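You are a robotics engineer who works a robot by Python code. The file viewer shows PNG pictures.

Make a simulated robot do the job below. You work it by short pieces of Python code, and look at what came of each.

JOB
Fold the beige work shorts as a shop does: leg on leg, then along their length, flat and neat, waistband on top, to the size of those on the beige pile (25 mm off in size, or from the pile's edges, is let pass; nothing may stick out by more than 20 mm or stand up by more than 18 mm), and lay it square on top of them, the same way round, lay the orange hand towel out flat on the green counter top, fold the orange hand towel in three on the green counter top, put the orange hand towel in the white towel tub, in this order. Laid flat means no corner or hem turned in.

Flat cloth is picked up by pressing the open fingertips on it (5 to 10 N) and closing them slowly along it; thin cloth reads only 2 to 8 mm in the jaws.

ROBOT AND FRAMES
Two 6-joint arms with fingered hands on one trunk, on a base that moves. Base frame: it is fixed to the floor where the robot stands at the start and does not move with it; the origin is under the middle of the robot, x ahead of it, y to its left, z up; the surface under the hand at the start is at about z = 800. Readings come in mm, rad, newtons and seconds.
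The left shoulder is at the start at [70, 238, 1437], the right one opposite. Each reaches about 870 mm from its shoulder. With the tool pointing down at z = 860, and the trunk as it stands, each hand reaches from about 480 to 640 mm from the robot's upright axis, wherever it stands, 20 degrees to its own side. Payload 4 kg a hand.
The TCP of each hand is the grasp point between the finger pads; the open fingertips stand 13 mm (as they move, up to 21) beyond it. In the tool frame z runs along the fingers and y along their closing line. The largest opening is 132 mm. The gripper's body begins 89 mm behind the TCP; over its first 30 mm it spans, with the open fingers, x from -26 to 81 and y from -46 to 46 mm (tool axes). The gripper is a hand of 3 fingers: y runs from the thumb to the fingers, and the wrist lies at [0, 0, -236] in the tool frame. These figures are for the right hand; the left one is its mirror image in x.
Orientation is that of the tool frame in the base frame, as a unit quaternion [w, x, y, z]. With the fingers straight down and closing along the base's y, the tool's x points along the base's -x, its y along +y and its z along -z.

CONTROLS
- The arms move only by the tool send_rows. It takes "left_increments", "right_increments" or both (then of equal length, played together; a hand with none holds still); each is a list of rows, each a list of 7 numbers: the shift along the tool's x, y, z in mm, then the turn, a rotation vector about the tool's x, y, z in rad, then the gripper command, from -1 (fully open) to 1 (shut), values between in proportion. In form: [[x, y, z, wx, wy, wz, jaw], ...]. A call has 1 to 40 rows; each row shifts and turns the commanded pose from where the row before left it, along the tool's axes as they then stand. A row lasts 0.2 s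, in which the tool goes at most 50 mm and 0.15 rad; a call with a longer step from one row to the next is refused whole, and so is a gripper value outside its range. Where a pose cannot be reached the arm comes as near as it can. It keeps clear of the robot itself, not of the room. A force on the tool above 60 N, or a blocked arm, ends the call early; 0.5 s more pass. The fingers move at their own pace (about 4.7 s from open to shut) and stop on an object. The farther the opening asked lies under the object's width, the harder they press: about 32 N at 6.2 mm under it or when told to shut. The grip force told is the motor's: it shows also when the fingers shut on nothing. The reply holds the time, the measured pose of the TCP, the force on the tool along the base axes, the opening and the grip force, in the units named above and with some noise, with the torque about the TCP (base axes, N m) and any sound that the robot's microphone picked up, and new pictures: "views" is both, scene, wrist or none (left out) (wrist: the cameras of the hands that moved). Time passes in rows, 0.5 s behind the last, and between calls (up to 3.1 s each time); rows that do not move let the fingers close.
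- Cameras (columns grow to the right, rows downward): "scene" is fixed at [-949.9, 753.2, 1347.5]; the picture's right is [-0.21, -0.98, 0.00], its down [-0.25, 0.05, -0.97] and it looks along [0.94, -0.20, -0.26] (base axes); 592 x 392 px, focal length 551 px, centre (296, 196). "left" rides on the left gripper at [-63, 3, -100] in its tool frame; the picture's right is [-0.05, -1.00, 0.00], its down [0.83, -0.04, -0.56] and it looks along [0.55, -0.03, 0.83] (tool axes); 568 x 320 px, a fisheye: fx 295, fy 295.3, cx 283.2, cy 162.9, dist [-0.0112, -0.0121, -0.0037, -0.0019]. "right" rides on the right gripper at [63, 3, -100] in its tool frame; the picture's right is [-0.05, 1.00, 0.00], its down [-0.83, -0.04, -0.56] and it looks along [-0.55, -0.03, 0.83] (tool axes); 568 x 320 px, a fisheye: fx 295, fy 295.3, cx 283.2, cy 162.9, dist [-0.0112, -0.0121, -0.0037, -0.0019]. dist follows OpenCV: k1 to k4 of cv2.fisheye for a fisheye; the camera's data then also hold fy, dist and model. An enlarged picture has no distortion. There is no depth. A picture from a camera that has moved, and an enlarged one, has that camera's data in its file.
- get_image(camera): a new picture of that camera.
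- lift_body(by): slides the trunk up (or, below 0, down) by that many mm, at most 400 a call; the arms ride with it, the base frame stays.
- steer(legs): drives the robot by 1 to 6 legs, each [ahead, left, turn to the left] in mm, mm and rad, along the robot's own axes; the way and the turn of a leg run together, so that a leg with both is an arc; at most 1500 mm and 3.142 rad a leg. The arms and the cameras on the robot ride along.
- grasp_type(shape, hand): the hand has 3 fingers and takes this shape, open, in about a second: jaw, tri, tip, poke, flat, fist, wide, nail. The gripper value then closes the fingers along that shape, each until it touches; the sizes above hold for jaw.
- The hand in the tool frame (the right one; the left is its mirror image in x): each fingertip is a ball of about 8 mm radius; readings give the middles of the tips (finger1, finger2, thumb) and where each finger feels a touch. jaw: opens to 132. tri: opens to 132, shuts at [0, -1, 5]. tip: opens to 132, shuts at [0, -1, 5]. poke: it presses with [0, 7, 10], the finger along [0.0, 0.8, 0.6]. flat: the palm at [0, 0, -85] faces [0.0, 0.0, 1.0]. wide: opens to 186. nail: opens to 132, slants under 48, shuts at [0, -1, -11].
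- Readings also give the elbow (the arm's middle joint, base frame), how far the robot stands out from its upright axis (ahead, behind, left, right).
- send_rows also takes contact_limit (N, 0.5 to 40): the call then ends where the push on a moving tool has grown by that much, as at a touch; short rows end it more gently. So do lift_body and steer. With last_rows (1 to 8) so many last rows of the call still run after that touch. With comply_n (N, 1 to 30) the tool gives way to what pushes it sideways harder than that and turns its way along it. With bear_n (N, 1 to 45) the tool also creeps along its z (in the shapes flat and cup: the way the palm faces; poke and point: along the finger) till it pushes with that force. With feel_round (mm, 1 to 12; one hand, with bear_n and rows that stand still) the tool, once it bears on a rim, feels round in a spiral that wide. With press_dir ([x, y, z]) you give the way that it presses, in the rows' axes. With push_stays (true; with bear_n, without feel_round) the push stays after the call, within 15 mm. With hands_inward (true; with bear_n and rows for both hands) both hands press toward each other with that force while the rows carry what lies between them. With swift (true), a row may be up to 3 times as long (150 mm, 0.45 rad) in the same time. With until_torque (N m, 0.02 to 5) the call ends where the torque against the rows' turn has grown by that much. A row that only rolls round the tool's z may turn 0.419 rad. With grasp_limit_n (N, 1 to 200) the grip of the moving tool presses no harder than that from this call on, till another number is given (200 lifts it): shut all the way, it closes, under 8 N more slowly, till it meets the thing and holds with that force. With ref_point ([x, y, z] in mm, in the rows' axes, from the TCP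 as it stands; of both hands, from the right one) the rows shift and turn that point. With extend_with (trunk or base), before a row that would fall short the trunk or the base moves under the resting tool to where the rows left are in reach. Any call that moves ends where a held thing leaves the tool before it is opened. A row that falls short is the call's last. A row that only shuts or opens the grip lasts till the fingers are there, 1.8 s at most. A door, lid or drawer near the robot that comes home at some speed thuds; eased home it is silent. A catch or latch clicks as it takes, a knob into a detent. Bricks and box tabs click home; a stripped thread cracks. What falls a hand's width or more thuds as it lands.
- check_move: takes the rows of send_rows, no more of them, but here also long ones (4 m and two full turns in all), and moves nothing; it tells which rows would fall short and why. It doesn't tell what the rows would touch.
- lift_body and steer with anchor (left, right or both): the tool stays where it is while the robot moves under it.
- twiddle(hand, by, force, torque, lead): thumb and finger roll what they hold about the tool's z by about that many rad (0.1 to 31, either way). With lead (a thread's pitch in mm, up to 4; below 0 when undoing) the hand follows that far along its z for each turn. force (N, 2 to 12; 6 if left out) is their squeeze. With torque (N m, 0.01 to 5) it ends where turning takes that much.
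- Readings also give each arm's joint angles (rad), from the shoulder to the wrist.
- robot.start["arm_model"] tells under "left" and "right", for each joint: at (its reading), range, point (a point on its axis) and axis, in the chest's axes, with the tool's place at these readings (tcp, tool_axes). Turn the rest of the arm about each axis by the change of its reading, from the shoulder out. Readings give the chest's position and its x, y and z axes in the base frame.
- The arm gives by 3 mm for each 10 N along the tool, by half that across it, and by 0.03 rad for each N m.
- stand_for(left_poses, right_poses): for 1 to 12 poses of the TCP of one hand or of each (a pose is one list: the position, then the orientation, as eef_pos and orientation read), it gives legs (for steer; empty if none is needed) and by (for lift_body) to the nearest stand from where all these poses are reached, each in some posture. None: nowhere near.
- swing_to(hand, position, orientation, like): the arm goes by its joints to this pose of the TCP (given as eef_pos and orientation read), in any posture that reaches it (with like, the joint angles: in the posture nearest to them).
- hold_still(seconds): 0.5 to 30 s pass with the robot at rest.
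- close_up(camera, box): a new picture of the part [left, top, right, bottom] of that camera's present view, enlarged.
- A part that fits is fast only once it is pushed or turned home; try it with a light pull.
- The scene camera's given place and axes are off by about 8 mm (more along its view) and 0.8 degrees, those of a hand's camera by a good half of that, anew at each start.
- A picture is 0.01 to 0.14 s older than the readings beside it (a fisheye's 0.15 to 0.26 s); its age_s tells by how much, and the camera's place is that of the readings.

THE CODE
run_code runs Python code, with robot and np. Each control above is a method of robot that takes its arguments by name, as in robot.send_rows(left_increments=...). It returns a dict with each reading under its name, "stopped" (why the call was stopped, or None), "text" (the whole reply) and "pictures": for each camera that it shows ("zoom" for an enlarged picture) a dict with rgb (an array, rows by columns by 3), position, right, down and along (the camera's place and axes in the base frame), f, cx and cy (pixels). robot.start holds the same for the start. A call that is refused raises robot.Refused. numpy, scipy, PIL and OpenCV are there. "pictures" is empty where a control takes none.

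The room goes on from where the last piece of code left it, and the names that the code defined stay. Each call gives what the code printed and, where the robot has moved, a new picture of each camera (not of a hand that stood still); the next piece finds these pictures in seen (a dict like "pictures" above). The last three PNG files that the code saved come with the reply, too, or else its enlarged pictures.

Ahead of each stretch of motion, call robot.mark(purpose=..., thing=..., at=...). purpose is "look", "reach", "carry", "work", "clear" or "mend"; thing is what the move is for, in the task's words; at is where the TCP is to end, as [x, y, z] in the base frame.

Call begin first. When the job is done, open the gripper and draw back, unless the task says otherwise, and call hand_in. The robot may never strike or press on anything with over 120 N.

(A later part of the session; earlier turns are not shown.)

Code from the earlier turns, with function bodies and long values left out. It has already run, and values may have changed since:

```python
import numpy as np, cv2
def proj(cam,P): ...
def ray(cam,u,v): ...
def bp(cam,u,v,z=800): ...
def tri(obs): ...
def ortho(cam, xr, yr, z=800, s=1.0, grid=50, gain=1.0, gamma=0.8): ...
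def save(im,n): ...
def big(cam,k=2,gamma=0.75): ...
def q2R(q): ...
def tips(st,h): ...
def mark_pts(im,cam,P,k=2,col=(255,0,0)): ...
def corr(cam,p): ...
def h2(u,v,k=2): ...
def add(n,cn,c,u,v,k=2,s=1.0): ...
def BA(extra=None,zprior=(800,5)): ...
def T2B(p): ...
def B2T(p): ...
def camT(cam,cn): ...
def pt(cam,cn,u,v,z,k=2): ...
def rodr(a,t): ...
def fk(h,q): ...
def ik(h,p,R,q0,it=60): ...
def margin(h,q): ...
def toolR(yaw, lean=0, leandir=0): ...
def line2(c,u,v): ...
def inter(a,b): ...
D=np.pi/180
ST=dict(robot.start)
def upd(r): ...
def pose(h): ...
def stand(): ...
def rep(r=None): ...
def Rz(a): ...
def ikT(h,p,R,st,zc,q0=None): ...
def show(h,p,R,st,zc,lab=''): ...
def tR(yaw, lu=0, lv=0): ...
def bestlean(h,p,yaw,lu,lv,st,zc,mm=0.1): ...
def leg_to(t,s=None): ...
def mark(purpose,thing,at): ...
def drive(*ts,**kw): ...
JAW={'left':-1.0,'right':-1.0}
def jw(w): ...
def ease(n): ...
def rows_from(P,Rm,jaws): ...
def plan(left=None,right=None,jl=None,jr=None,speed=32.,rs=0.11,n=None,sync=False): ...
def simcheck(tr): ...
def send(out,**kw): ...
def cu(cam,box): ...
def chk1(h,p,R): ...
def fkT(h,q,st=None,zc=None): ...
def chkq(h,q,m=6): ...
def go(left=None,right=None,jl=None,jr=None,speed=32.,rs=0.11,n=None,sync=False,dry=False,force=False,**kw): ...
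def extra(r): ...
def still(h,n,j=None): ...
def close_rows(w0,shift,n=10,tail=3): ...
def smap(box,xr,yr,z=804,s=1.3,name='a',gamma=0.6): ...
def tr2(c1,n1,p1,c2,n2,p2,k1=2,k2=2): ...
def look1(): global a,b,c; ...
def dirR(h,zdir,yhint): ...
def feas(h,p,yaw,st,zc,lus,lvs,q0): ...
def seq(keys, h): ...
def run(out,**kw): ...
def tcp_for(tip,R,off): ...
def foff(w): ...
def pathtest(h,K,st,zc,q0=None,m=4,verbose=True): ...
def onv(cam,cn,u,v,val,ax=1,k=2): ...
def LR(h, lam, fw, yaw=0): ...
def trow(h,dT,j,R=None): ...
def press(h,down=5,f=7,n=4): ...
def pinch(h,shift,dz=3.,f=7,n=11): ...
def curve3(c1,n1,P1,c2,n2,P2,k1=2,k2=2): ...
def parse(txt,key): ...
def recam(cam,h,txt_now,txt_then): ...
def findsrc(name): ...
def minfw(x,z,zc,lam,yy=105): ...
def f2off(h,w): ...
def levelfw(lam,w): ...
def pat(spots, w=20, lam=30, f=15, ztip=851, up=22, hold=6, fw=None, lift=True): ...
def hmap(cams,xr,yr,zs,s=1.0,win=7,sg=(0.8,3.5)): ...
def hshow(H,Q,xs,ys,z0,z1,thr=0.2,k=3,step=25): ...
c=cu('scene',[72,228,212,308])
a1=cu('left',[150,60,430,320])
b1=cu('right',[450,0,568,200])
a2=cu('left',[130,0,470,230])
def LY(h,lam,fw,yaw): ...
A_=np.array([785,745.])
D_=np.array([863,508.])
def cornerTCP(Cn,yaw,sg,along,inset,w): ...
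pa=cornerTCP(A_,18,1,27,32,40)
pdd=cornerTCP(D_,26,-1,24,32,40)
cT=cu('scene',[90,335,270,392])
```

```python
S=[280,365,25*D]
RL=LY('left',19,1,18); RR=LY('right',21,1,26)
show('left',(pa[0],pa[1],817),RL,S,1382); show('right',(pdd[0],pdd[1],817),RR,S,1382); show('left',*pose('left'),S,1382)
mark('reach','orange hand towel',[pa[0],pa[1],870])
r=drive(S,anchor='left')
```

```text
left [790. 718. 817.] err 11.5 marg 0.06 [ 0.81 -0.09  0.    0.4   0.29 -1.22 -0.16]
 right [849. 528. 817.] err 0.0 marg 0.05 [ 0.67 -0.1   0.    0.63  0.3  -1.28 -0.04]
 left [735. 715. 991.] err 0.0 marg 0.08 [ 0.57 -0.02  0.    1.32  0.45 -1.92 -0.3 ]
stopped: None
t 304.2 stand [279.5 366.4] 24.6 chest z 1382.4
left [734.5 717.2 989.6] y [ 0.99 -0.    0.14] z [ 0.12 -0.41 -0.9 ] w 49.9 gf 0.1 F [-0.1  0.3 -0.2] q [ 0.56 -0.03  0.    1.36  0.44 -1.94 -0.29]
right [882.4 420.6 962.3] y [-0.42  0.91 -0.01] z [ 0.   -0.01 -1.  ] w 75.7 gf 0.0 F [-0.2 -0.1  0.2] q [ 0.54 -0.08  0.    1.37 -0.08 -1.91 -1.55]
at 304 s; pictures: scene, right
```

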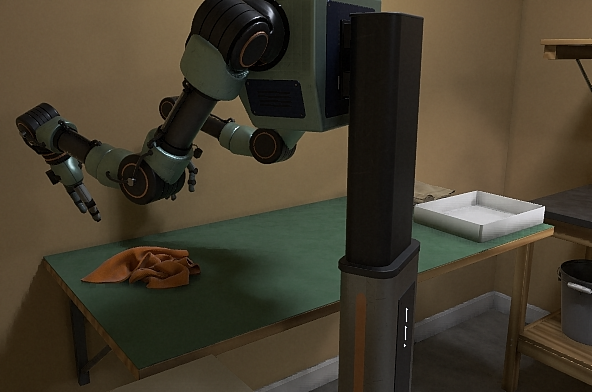

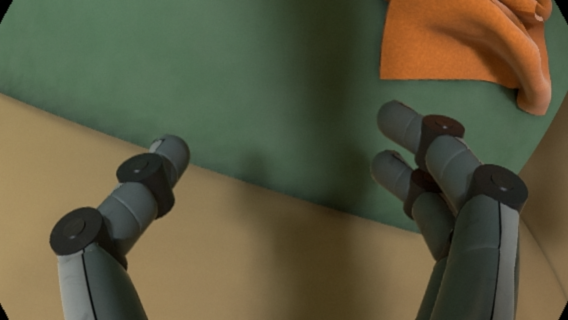

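```python
r=upd(robot.lift_body(by=-45))
r=go(left=[((pa[0]-4,pa[1]+2,900),RL),((pa[0],pa[1],862),RL)],right=[((858,490,905),LY('right',16,2,45)),((pdd[0],pdd[1],862),RR)],jl=jw(40),jr=jw(40),views='none')
a=robot.get_image(camera='left')['pictures']['left']; save(big(a,2,0.7),'a')
b=robot.get_image(camera='right')['pictures']['right']; save(big(b,2,0.8),'b')
print(pt(a,'left',0,0,805)); 
save(np.hstack([ortho(camT(a,'left'),(700,900),(620,820),z=805,s=3,grid=20),ortho(camT(b,'right'),(740,940),(440,640),z=805,s=3,grid=20)]),'c')
```

```text
left rows 18 worst err 0.0 min marg 0.06 max dq 0.04 end q [ 0.72 -0.09  0.    0.83  0.26 -1.56 -0.06]
right rows 18 worst err 0.0 min marg 0.02 max dq 0.11 end q [ 0.59 -0.13  0.    1.05  0.26 -1.61  0.06]
stopped: None
t 309.4 stand [279.5 366.5] 24.6 chest z 1337.4
left [789.7 718.5 860.7] y [0.95 0.3  0.01] z [ 0.11 -0.31 -0.95] w 40.3 gf 0.0 F [-0.4  0.2  0. ] q [ 0.71 -0.1   0.    0.86  0.25 -1.57 -0.06]
right [848.4 528.1 861.1] y [0.9  0.44 0.02] z [-0.14  0.33 -0.93] w 40.0 gf 0.0 F [-0.  -0.1  0.7] q [ 0.55 -0.12  0.    1.11  0.26 -1.63  0.06]
[1105.4  678.1  805. ]
at 309 s; pictures: scene, right, left, a.png, b.png, c.png
```

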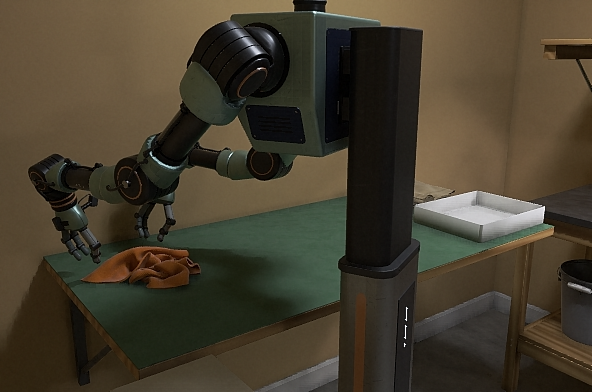

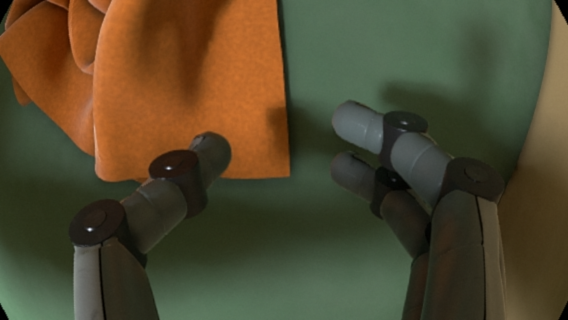

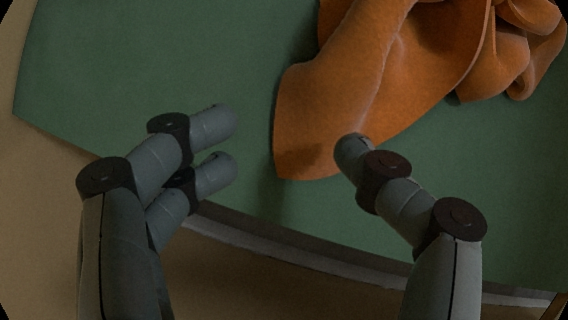

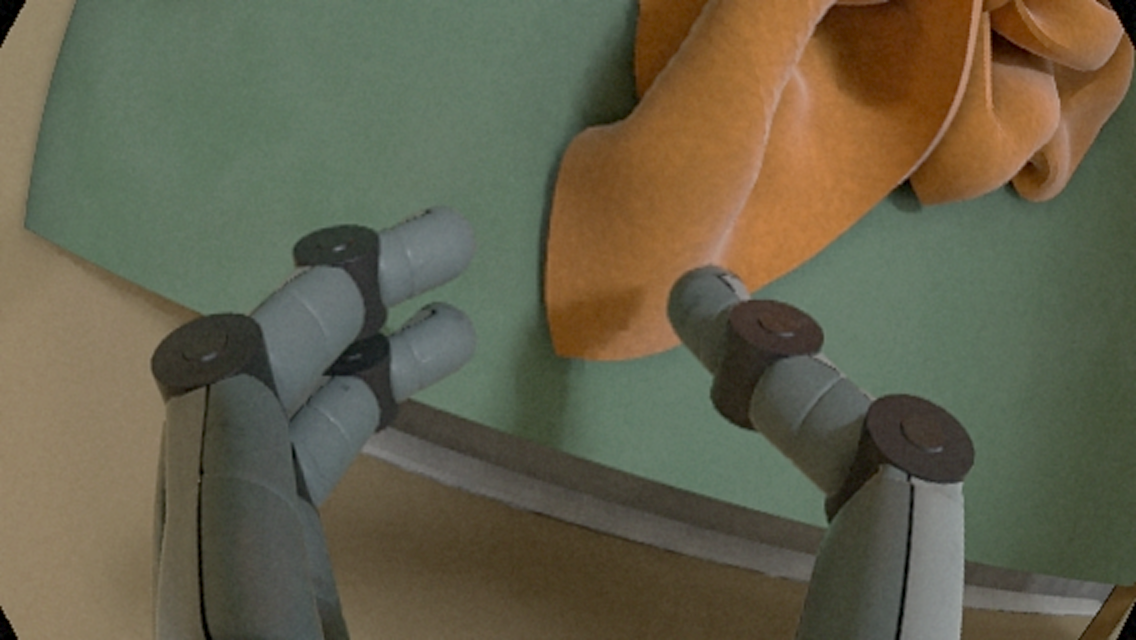

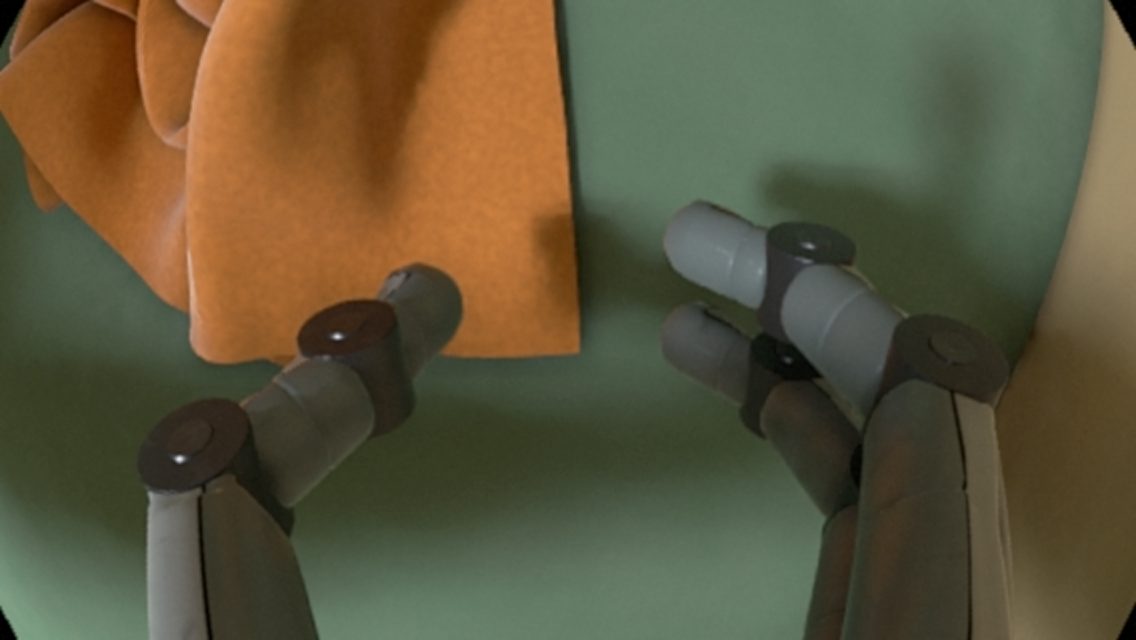

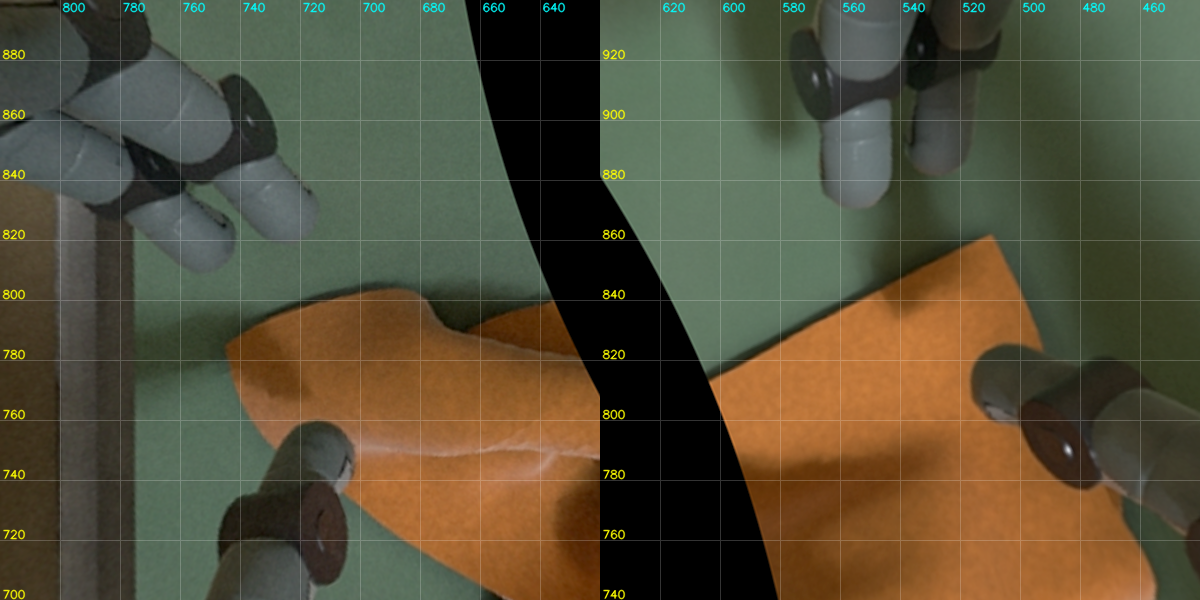

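```python
def uvec(yaw): return np.array([np.cos(yaw*D),np.sin(yaw*D),0.])
YW={'left':18,'right':26}
pL=np.r_[pa,819.]-7*uvec(18)+3*uvec(-72); pR=np.r_[pdd,819.]-9*uvec(26)
mark('reach','orange hand towel',pL)
r=go(left=[(pL,RL)],right=[(pR,RR)],speed=14,views='none')
def pinch2(hs,yw,w0,shift=19,f=8,n=11,dz=1.5,pre=5,**kw):
    out={}
    for h in hs:
        R=pose(h)[1]; d=(-shift*uvec(yw[h])+np.array([0,0,-dz]))/n
        out[h]=[[0,0,1.0,0,0,0,JAW[h]]]+still(h,pre)+[trow(h,d,jw(w0*(1-(i+1)/n))) for i in range(n)]+still(h,3,1.0)
    r=send(out,bear_n=f,views='none',**kw); rep(r); extra(r)
    for h in hs: print([B2T(np.array(t)).round(1) for t in tips(ST,h)])
    return r
r=pinch2(('left','right'),YW,40,grasp_limit_n=20)
a=robot.get_image(camera='left')['pictures']['left']; save(big(a,2,0.7),'a')
b=robot.get_image(camera='right')['pictures']['right']; save(big(b,2,0.8),'b')
c=cu('scene',[60,205,212,305]); save(big(c,2,0.6),'c')
```

```text
left rows 5 worst err 0.0 min marg 0.06 max dq 0.04 end q [ 0.73 -0.09  0.    0.68  0.27 -1.42 -0.1 ]
right rows 5 worst err 0.0 min marg 0.02 max dq 0.03 end q [ 0.56 -0.12  0.    0.95  0.26 -1.49  0.02]
stopped: None
t 310.8 stand [279.5 366.5] 24.6 chest z 1337.4
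left [784.7 713.3 819. ] y [0.95 0.31 0.02] z [ 0.12 -0.3  -0.95] w 40.3 gf 0.0 F [-0.3 -0.1  0.7] q [ 0.7  -0.11  0.    0.74  0.25 -1.44 -0.09]
right [841.9 524.4 819.1] y [0.9  0.44 0.02] z [-0.14  0.33 -0.93] w 40.0 gf 0.0 F [-0.3 -0.3  0.6] q [ 0.54 -0.11  0.    1.    0.27 -1.52  0.02]
stopped: None
t 315.2 stand [279.5 366.5] 24.6 chest z 1337.4
left [770.7 705.6 816.2] y [0.95 0.31 0.03] z [ 0.13 -0.3  -0.95] w 11.3 gf 20.5 F [2.2 1.9 9. ] q [ 0.62 -0.11  0.    0.87  0.24 -1.48 -0.08]
right [826.2 518.9 814.7] y [0.9  0.44 0.02] z [-0.14  0.33 -0.94] w 4.6 gf 19.7 F [ 2.7 -0.5  9.3] q [ 0.47 -0.13  0.    1.09  0.25 -1.53  0.03]
  >> left_mean force: [1.52, 2.4, 9.05]
  >> left_touch: [-, [16.2, 6.0, 11.1], -]
  >> right_mean force: [2.06, 0.91, 8.52]
  >> right_touch: [-, [-12.9, 0.8, 6.4], -]
[array([783. , 696.4, 817.4]), array([775.2, 718.3, 809.6]), array([761.5, 702.8, 815.4])]
[array([824.9, 531.5, 817.6]), array([834.5, 510.8, 810.4]), array([825.5, 518.7, 815.4])]
at 315 s; pictures: scene, right, left, a.png, b.png, c.png
```

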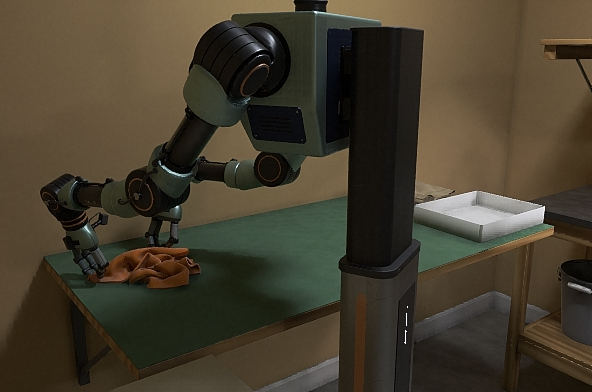

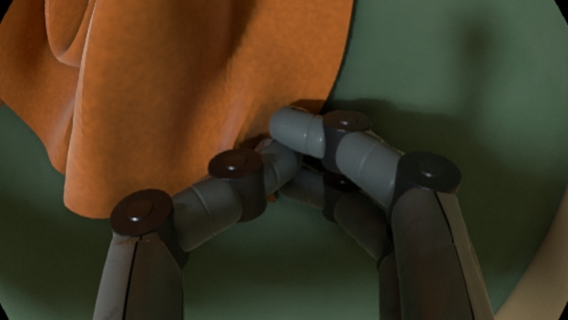

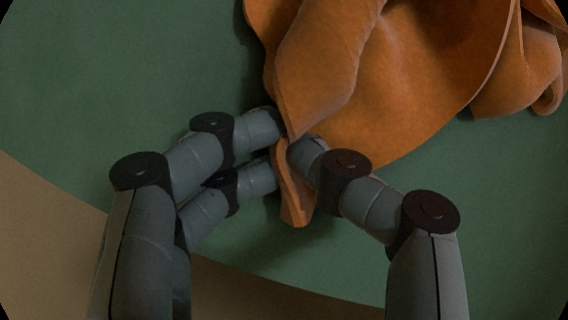

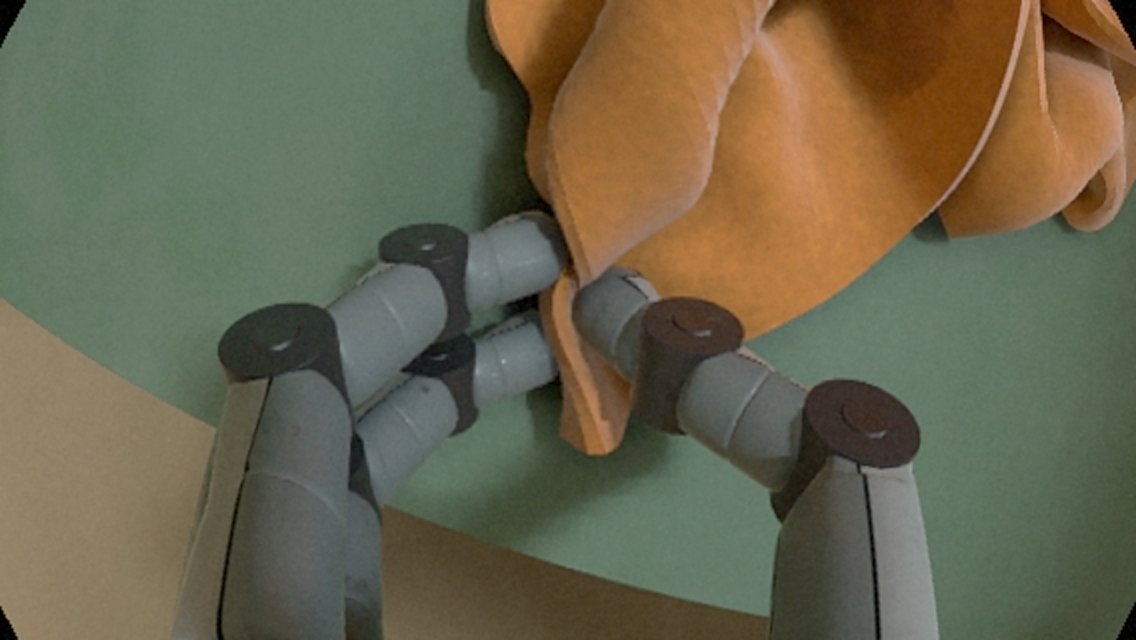

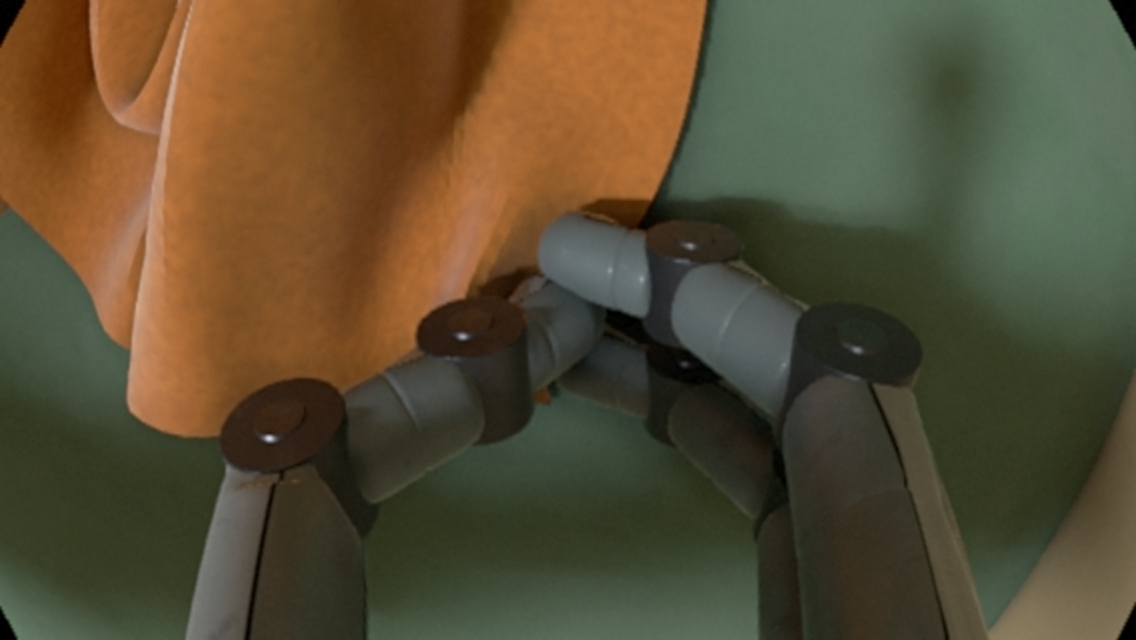

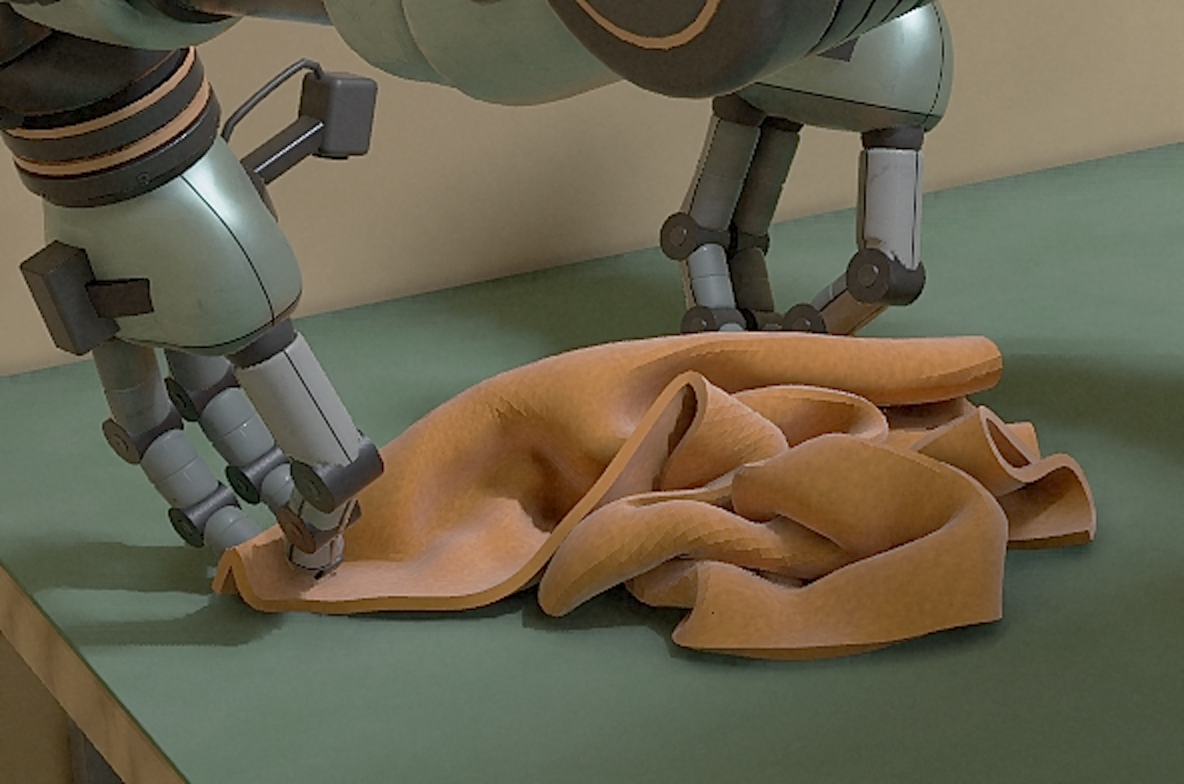

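```python
mark('mend','orange hand towel',[822,516,856])
h='right'; p,R=pose(h)
r=run({h:seq([(p+[0,0,10],None,0,1),(p+[-2,-1,28],None,20,2),(p+[-4,-2,42],None,44,4),(None,None,44,2)],h)},views='none')
b=robot.get_image(camera='right')['pictures']['right']; save(big(b,2,0.8),'b')
save(ortho(camT(b,'right'),(720,920),(430,630),z=805,s=4,grid=20),'c')
```

```text
stopped: None
t 317.8 stand [279.5 366.5] 24.6 chest z 1337.4
left [770.8 705.6 816.2] y [0.95 0.31 0.03] z [ 0.13 -0.3  -0.95] w 11.3 gf 19.6 F [1.8 1.5 9.7] q [ 0.62 -0.11  0.    0.88  0.24 -1.48 -0.08]
right [820.  517.2 851.3] y [0.9  0.44 0.01] z [-0.15  0.32 -0.93] w 43.2 gf 0.1 F [ 0.1 -0.4  0.5] q [ 0.45 -0.14  0.    1.24  0.24 -1.66  0.06]
  >> left_mean force: [1.14, 2.26, 9.25]
  >> left_touch: [-, [16.3, 4.4, 11.2], -]
  >> right_mean force: [0.03, -0.27, 0.74]
at 318 s; pictures: scene, right, b.png, c.png
```

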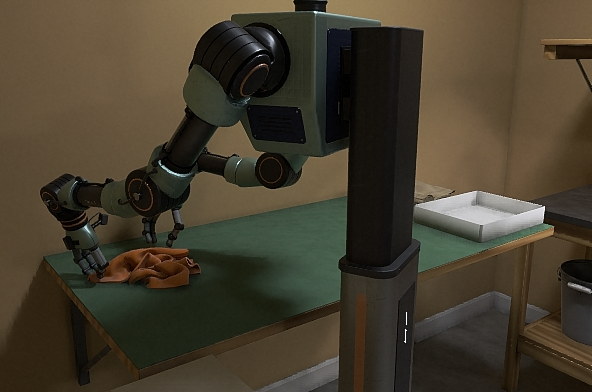

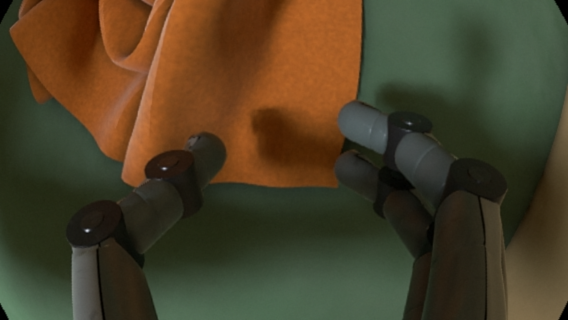

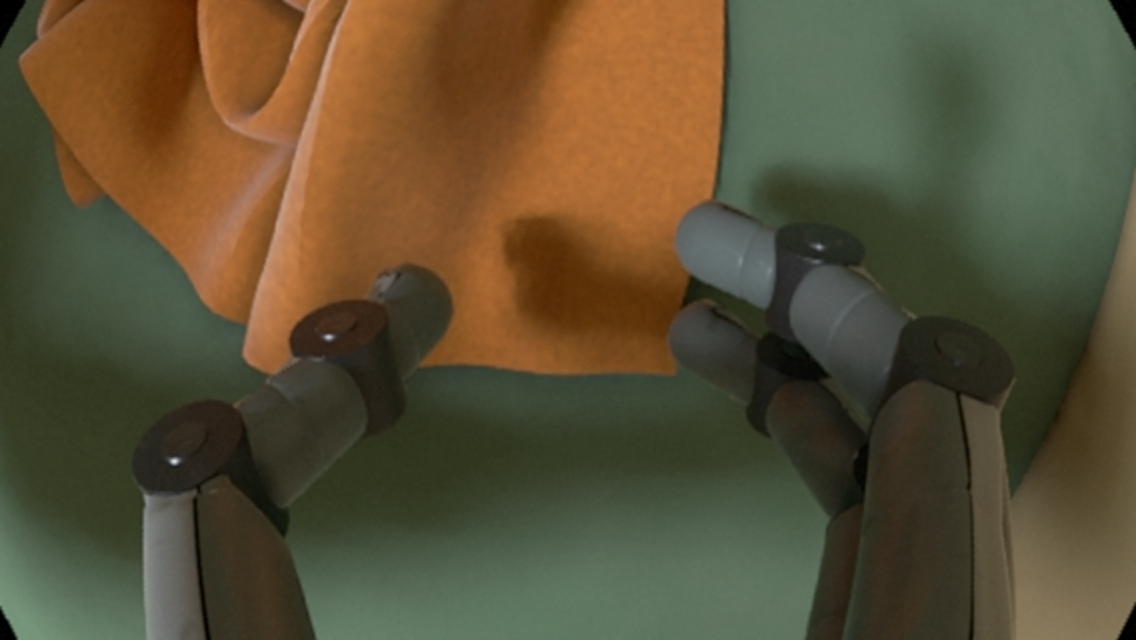

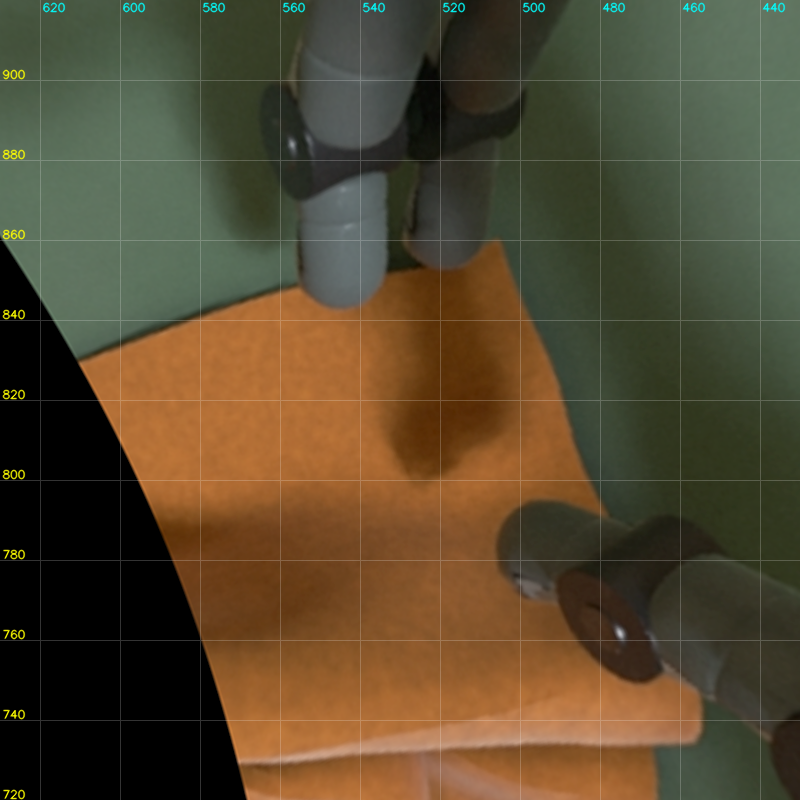

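```python
RR=LY('right',23,5.5,23); pR=tcp_for([846.5,519,816],RR,f2off('right',43)); print(pR)
mark('mend','orange hand towel',pR)
r=go(right=[(pR,RR)],speed=12,views='none')
r=pinch2(('right',),{'right':23},43,shift=10,f=8,dz=2.0)
b=robot.get_image(camera='right')['pictures']['right']; save(big(b,2,0.8),'b')
```

```text
[815.076 515.666 822.146]
right rows 4 worst err 0.0 min marg 0.00 max dq 0.05 end q [ 0.37 -0.13  0.    1.25  0.27 -1.5   0.05]
stopped: None
t 318.9 stand [279.5 366.5] 24.6 chest z 1337.4
left [770.4 705.4 816.3] y [0.95 0.31 0.03] z [ 0.13 -0.3  -0.95] w 11.3 gf 20.0 F [2.2 1.7 8.7] q [ 0.62 -0.11  0.    0.87  0.24 -1.48 -0.08]
right [815.4 515.5 824.4] y [0.92 0.39 0.1 ] z [-0.07  0.39 -0.92] w 43.5 gf 0.1 F [-0.4 -0.7  3.4] q [ 0.35 -0.13  0.    1.29  0.27 -1.52  0.05]
  >> left_touch: [-, [16.6, 3.7, 11.1], -]
stopped: stopped in row 8 (right hand): the held thing left the tool; the commanded pose is now the measured one
t 321.9 stand [279.5 366.5] 24.7 chest z 1337.2
left [770.3 705.7 816.7] y [0.95 0.31 0.03] z [ 0.13 -0.3  -0.95] w 10.4 gf 20.1 F [-0.3  0.5  1.7] q [ 0.61 -0.11  0.    0.88  0.24 -1.49 -0.08]
right [814.4 517.2 819.2] y [0.92 0.39 0.1 ] z [-0.07  0.39 -0.92] w 34.2 gf 0.1 F [ 0.5 -0.   3.4] q [ 0.35 -0.13  0.    1.28  0.27 -1.5   0.05]
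  >> left_touch: [-, [16.3, 4.4, 12.1], -]
  >> stopped in row 8 (right hand): the held thing left the tool; the commanded pose is now the measured one
[array([831.7, 538.6, 821.7]), array([844.1, 520. , 811.7]), array([791.3, 508.3, 813.5])]
at 322 s; pictures: scene, right, b.png
```

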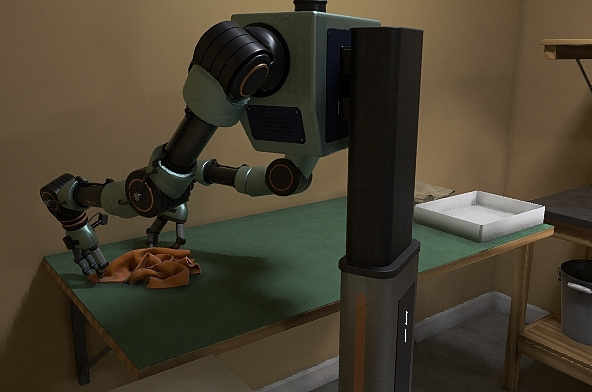

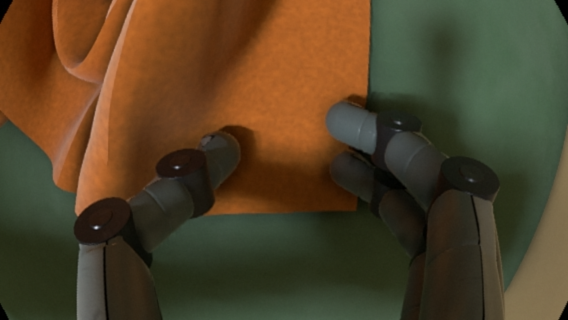

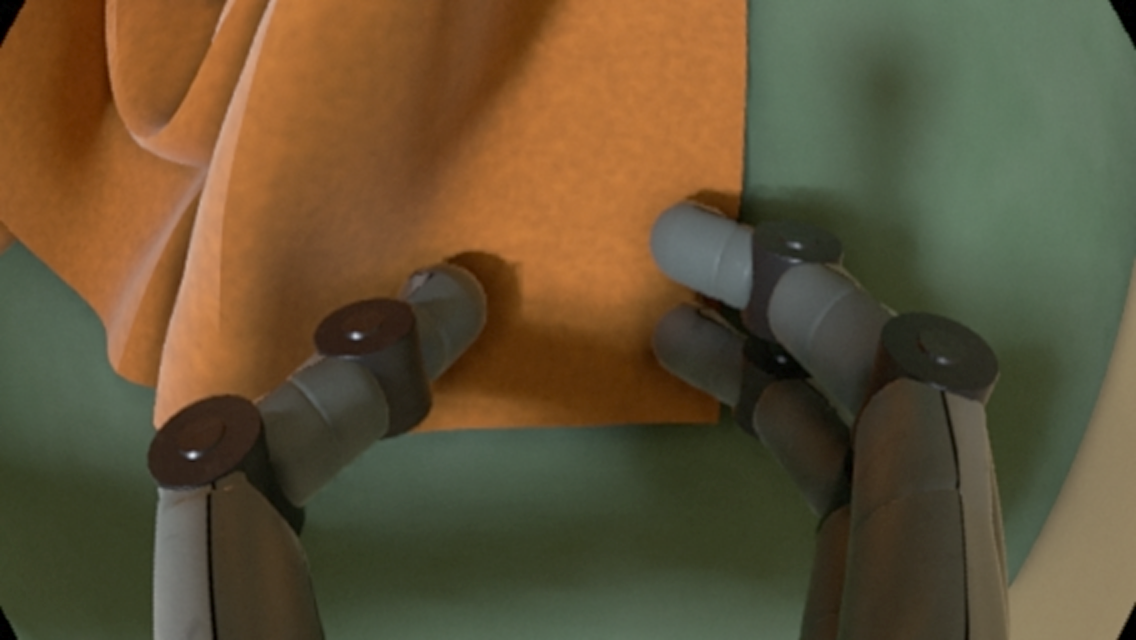

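```python
JAW['right']=jw(34)
r=pinch2(('right',),{'right':23},34,shift=8,f=9,dz=2.0,n=10,pre=4)
b=robot.get_image(camera='right')['pictures']['right']; save(big(b,2,0.8),'b')
```

```text
stopped: None
t 328.4 stand [279.5 366.5] 24.6 chest z 1337.4
left [770.6 705.7 817.3] y [0.95 0.31 0.03] z [ 0.13 -0.3  -0.95] w 7.8 gf 20.1 F [-0.4 -0.2  3.2] q [ 0.62 -0.11  0.    0.87  0.24 -1.49 -0.08]
right [808.5 517.9 816.9] y [0.92 0.39 0.11] z [-0.06  0.4  -0.92] w 11.6 gf 19.7 F [ 2.3  0.5 10.1] q [ 0.33 -0.14  0.    1.3   0.26 -1.49  0.05]
  >> left_mean force: [-0.48, -0.43, 3.32]
  >> left_touch: [-, [15.9, 4.5, 13.3], -]
  >> right_mean force: [1.86, 1.37, 10.05]
[array([811.2, 532.6, 818.7]), array([822.2, 512.8, 811. ]), array([801.5, 515.8, 815.5])]
at 328 s; pictures: scene, right, b.png
```

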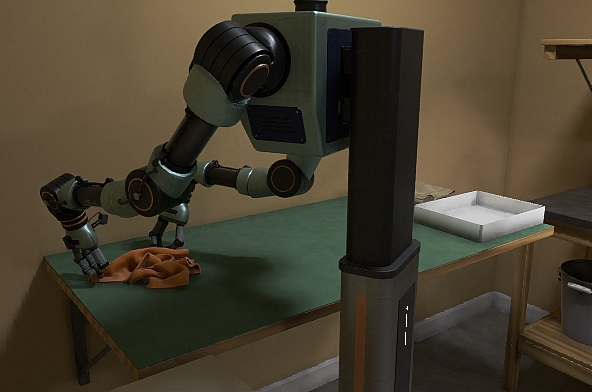

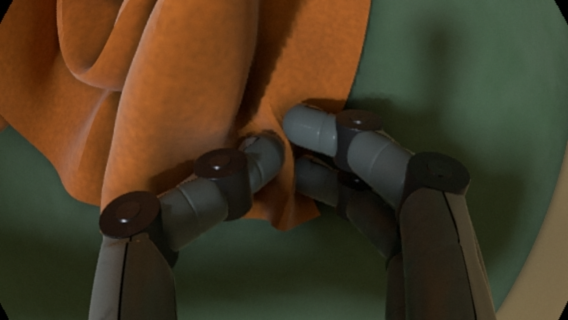

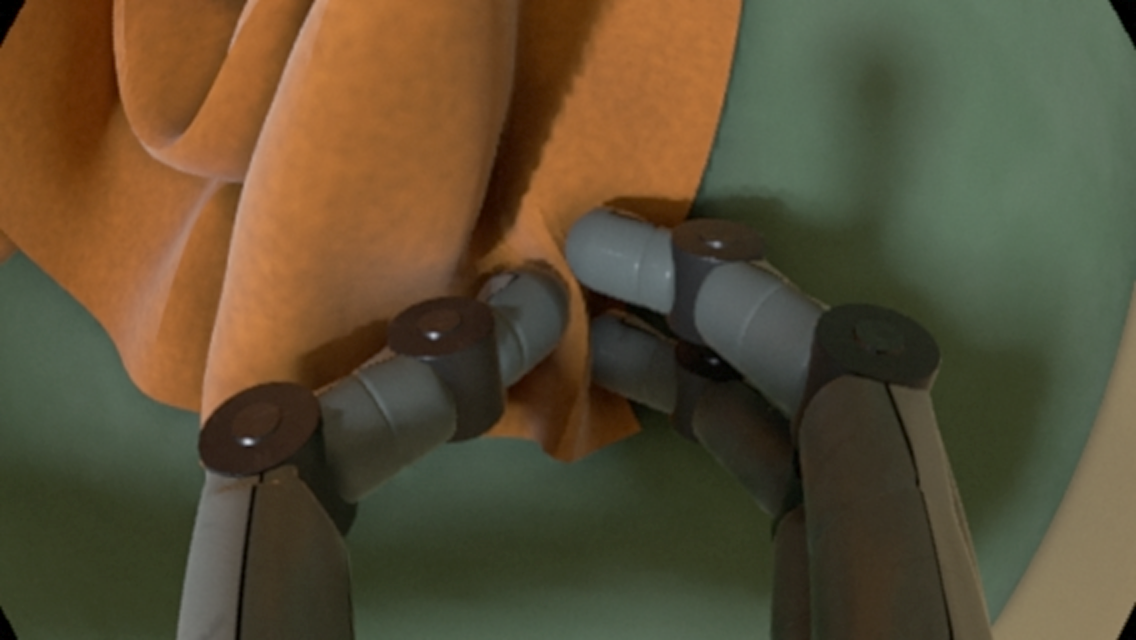

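```python
mark('work','orange hand towel',[770,706,967])
r=upd(robot.lift_body(by=150)); rep(r)
a=robot.get_image(camera='left')['pictures']['left']; save(big(a,2,0.7),'a')
b=robot.get_image(camera='right')['pictures']['right']; save(big(b,2,0.8),'b')
c=cu('scene',[50,170,250,305]); save(big(c,2,0.6),'c')
```

```text
stopped: None
t 330.9 stand [279.5 366.5] 24.6 chest z 1487.2
left [771.3 705.5 965.1] y [0.95 0.31 0.03] z [ 0.12 -0.3  -0.95] w 5.5 gf 9.0 F [-0.2  0.3 -0.5] q [ 0.62 -0.11  0.    0.87  0.24 -1.48 -0.08]
right [806.3 516.8 960.7] y [0.92 0.39 0.1 ] z [-0.07  0.39 -0.92] w 6.4 gf 20.6 F [-0.3 -0.3  0.5] q [ 0.32 -0.14  0.    1.29  0.26 -1.49  0.04]
at 331 s; pictures: scene, right, left, a.png, b.png, c.png
```

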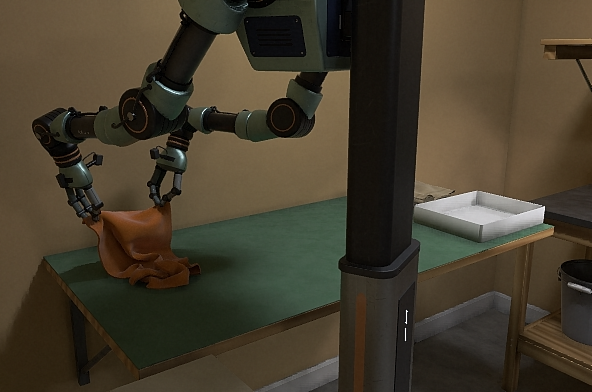

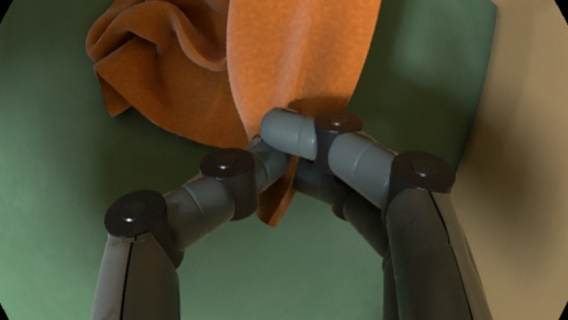

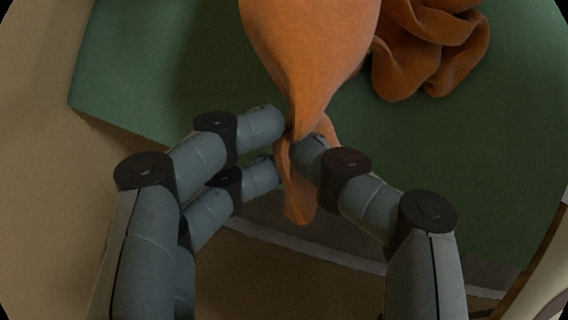

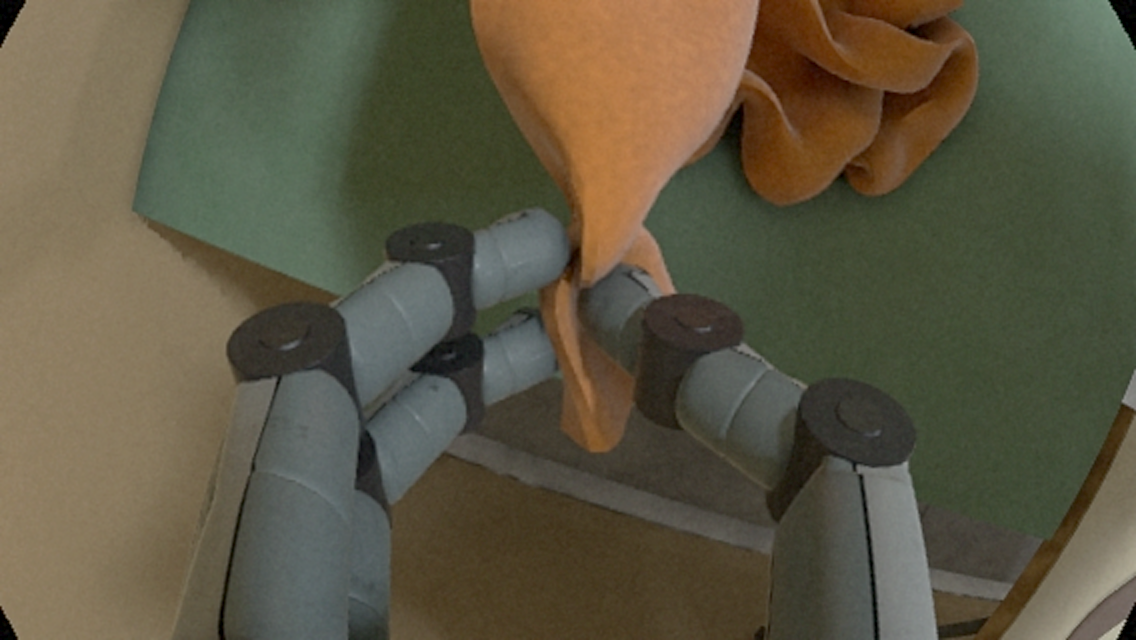

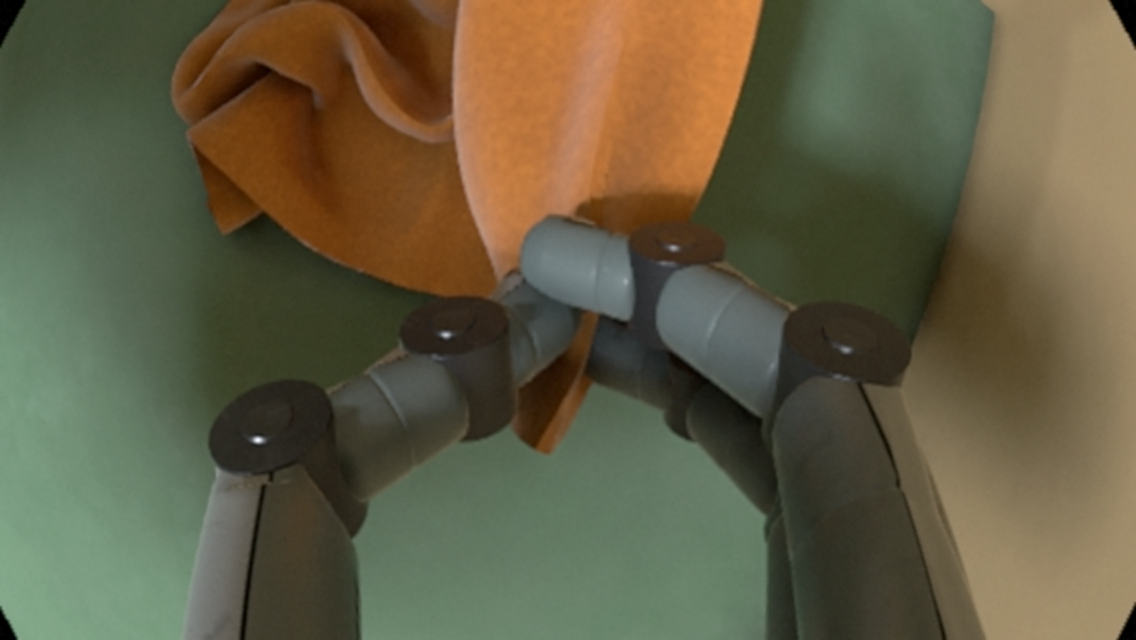

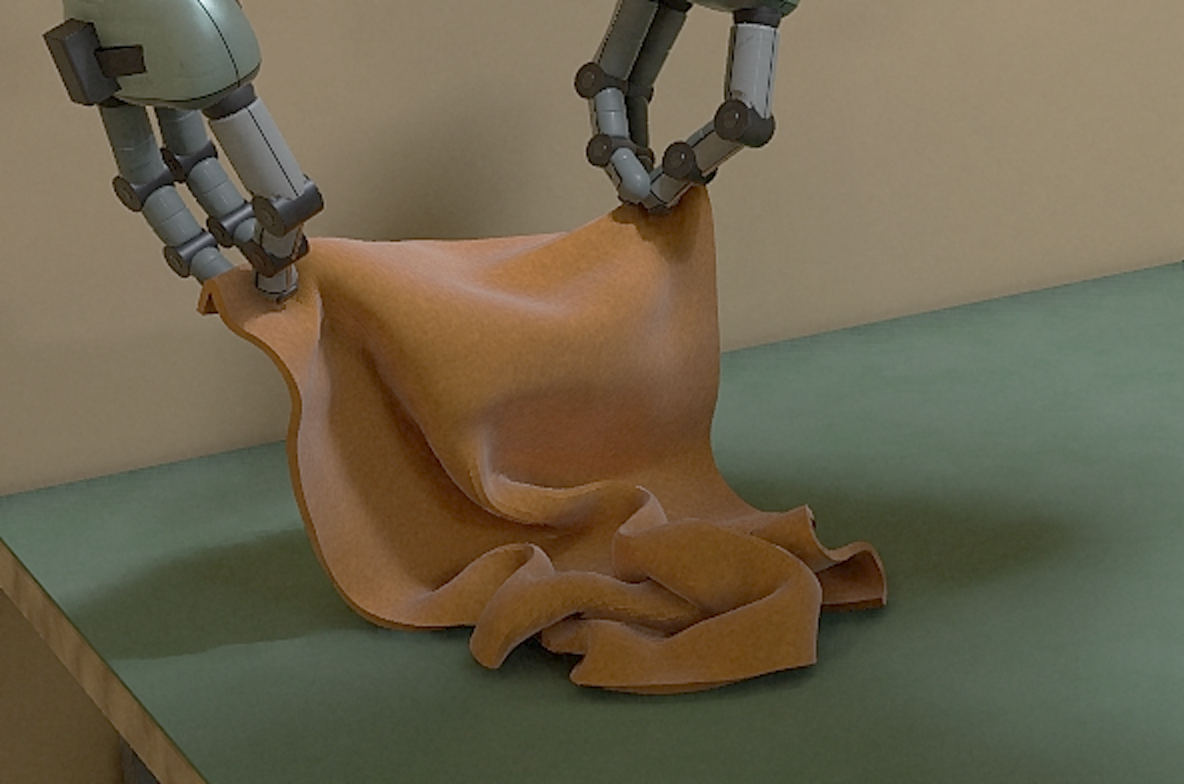

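```python
def RF(x,y,z,st=None):
    st=stand() if st is None else st
    return np.array([st[0],st[1],0])+Rz(st[2])@np.array([x,y,z],float)
hd=stand()[2]/D
mark('work','orange hand towel',RF(480,114,1110))
r=go(left=[(RF(545,104,1050),LY('left',25,4,hd-3)),(RF(480,114,1110),LY('left',28,9,hd))],right=[(RF(520,-100,1050),LY('right',26,6,hd)),(RF(480,-114,1110),LY('right',28,9,hd))],speed=18,sync=True,grasp_limit_n=200,views='none')
a=robot.get_image(camera='left')['pictures']['left']; save(big(a,2,0.7),'a')
b=robot.get_image(camera='right')['pictures']['right']; save(big(b,2,0.8),'b')
c=cu('scene',[40,120,300,305]); save(big(c,2,0.6),'c')
```

```text
left rows 14 worst err 0.0 min marg 0.05 max dq 0.11 end q [ 0.2  -0.05  0.    1.9   0.47 -1.91  0.17]
right rows 14 worst err 0.0 min marg 0.00 max dq 0.06 end q [ 0.2  -0.06  0.    1.9   0.46 -1.91  0.17]
stopped: None
t 334.5 stand [279.5 366.5] 24.6 chest z 1487.2
left [ 668.6  665.7 1111.2] y [0.9  0.41 0.16] z [ 0.33 -0.38 -0.87] w 3.8 gf 32.1 F [ 4.8 -9.6 -0.4] q [ 0.19 -0.07  0.    1.93  0.45 -1.92  0.16]
right [ 761.1  465.3 1111.7] y [0.9  0.41 0.16] z [-0.08  0.49 -0.87] w 3.2 gf 31.8 F [-5.1  9.3  1.1] q [ 0.19 -0.05  0.    1.93  0.48 -1.92  0.18]
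at 336 s; pictures: scene, right, left, a.png, b.png, c.png
```

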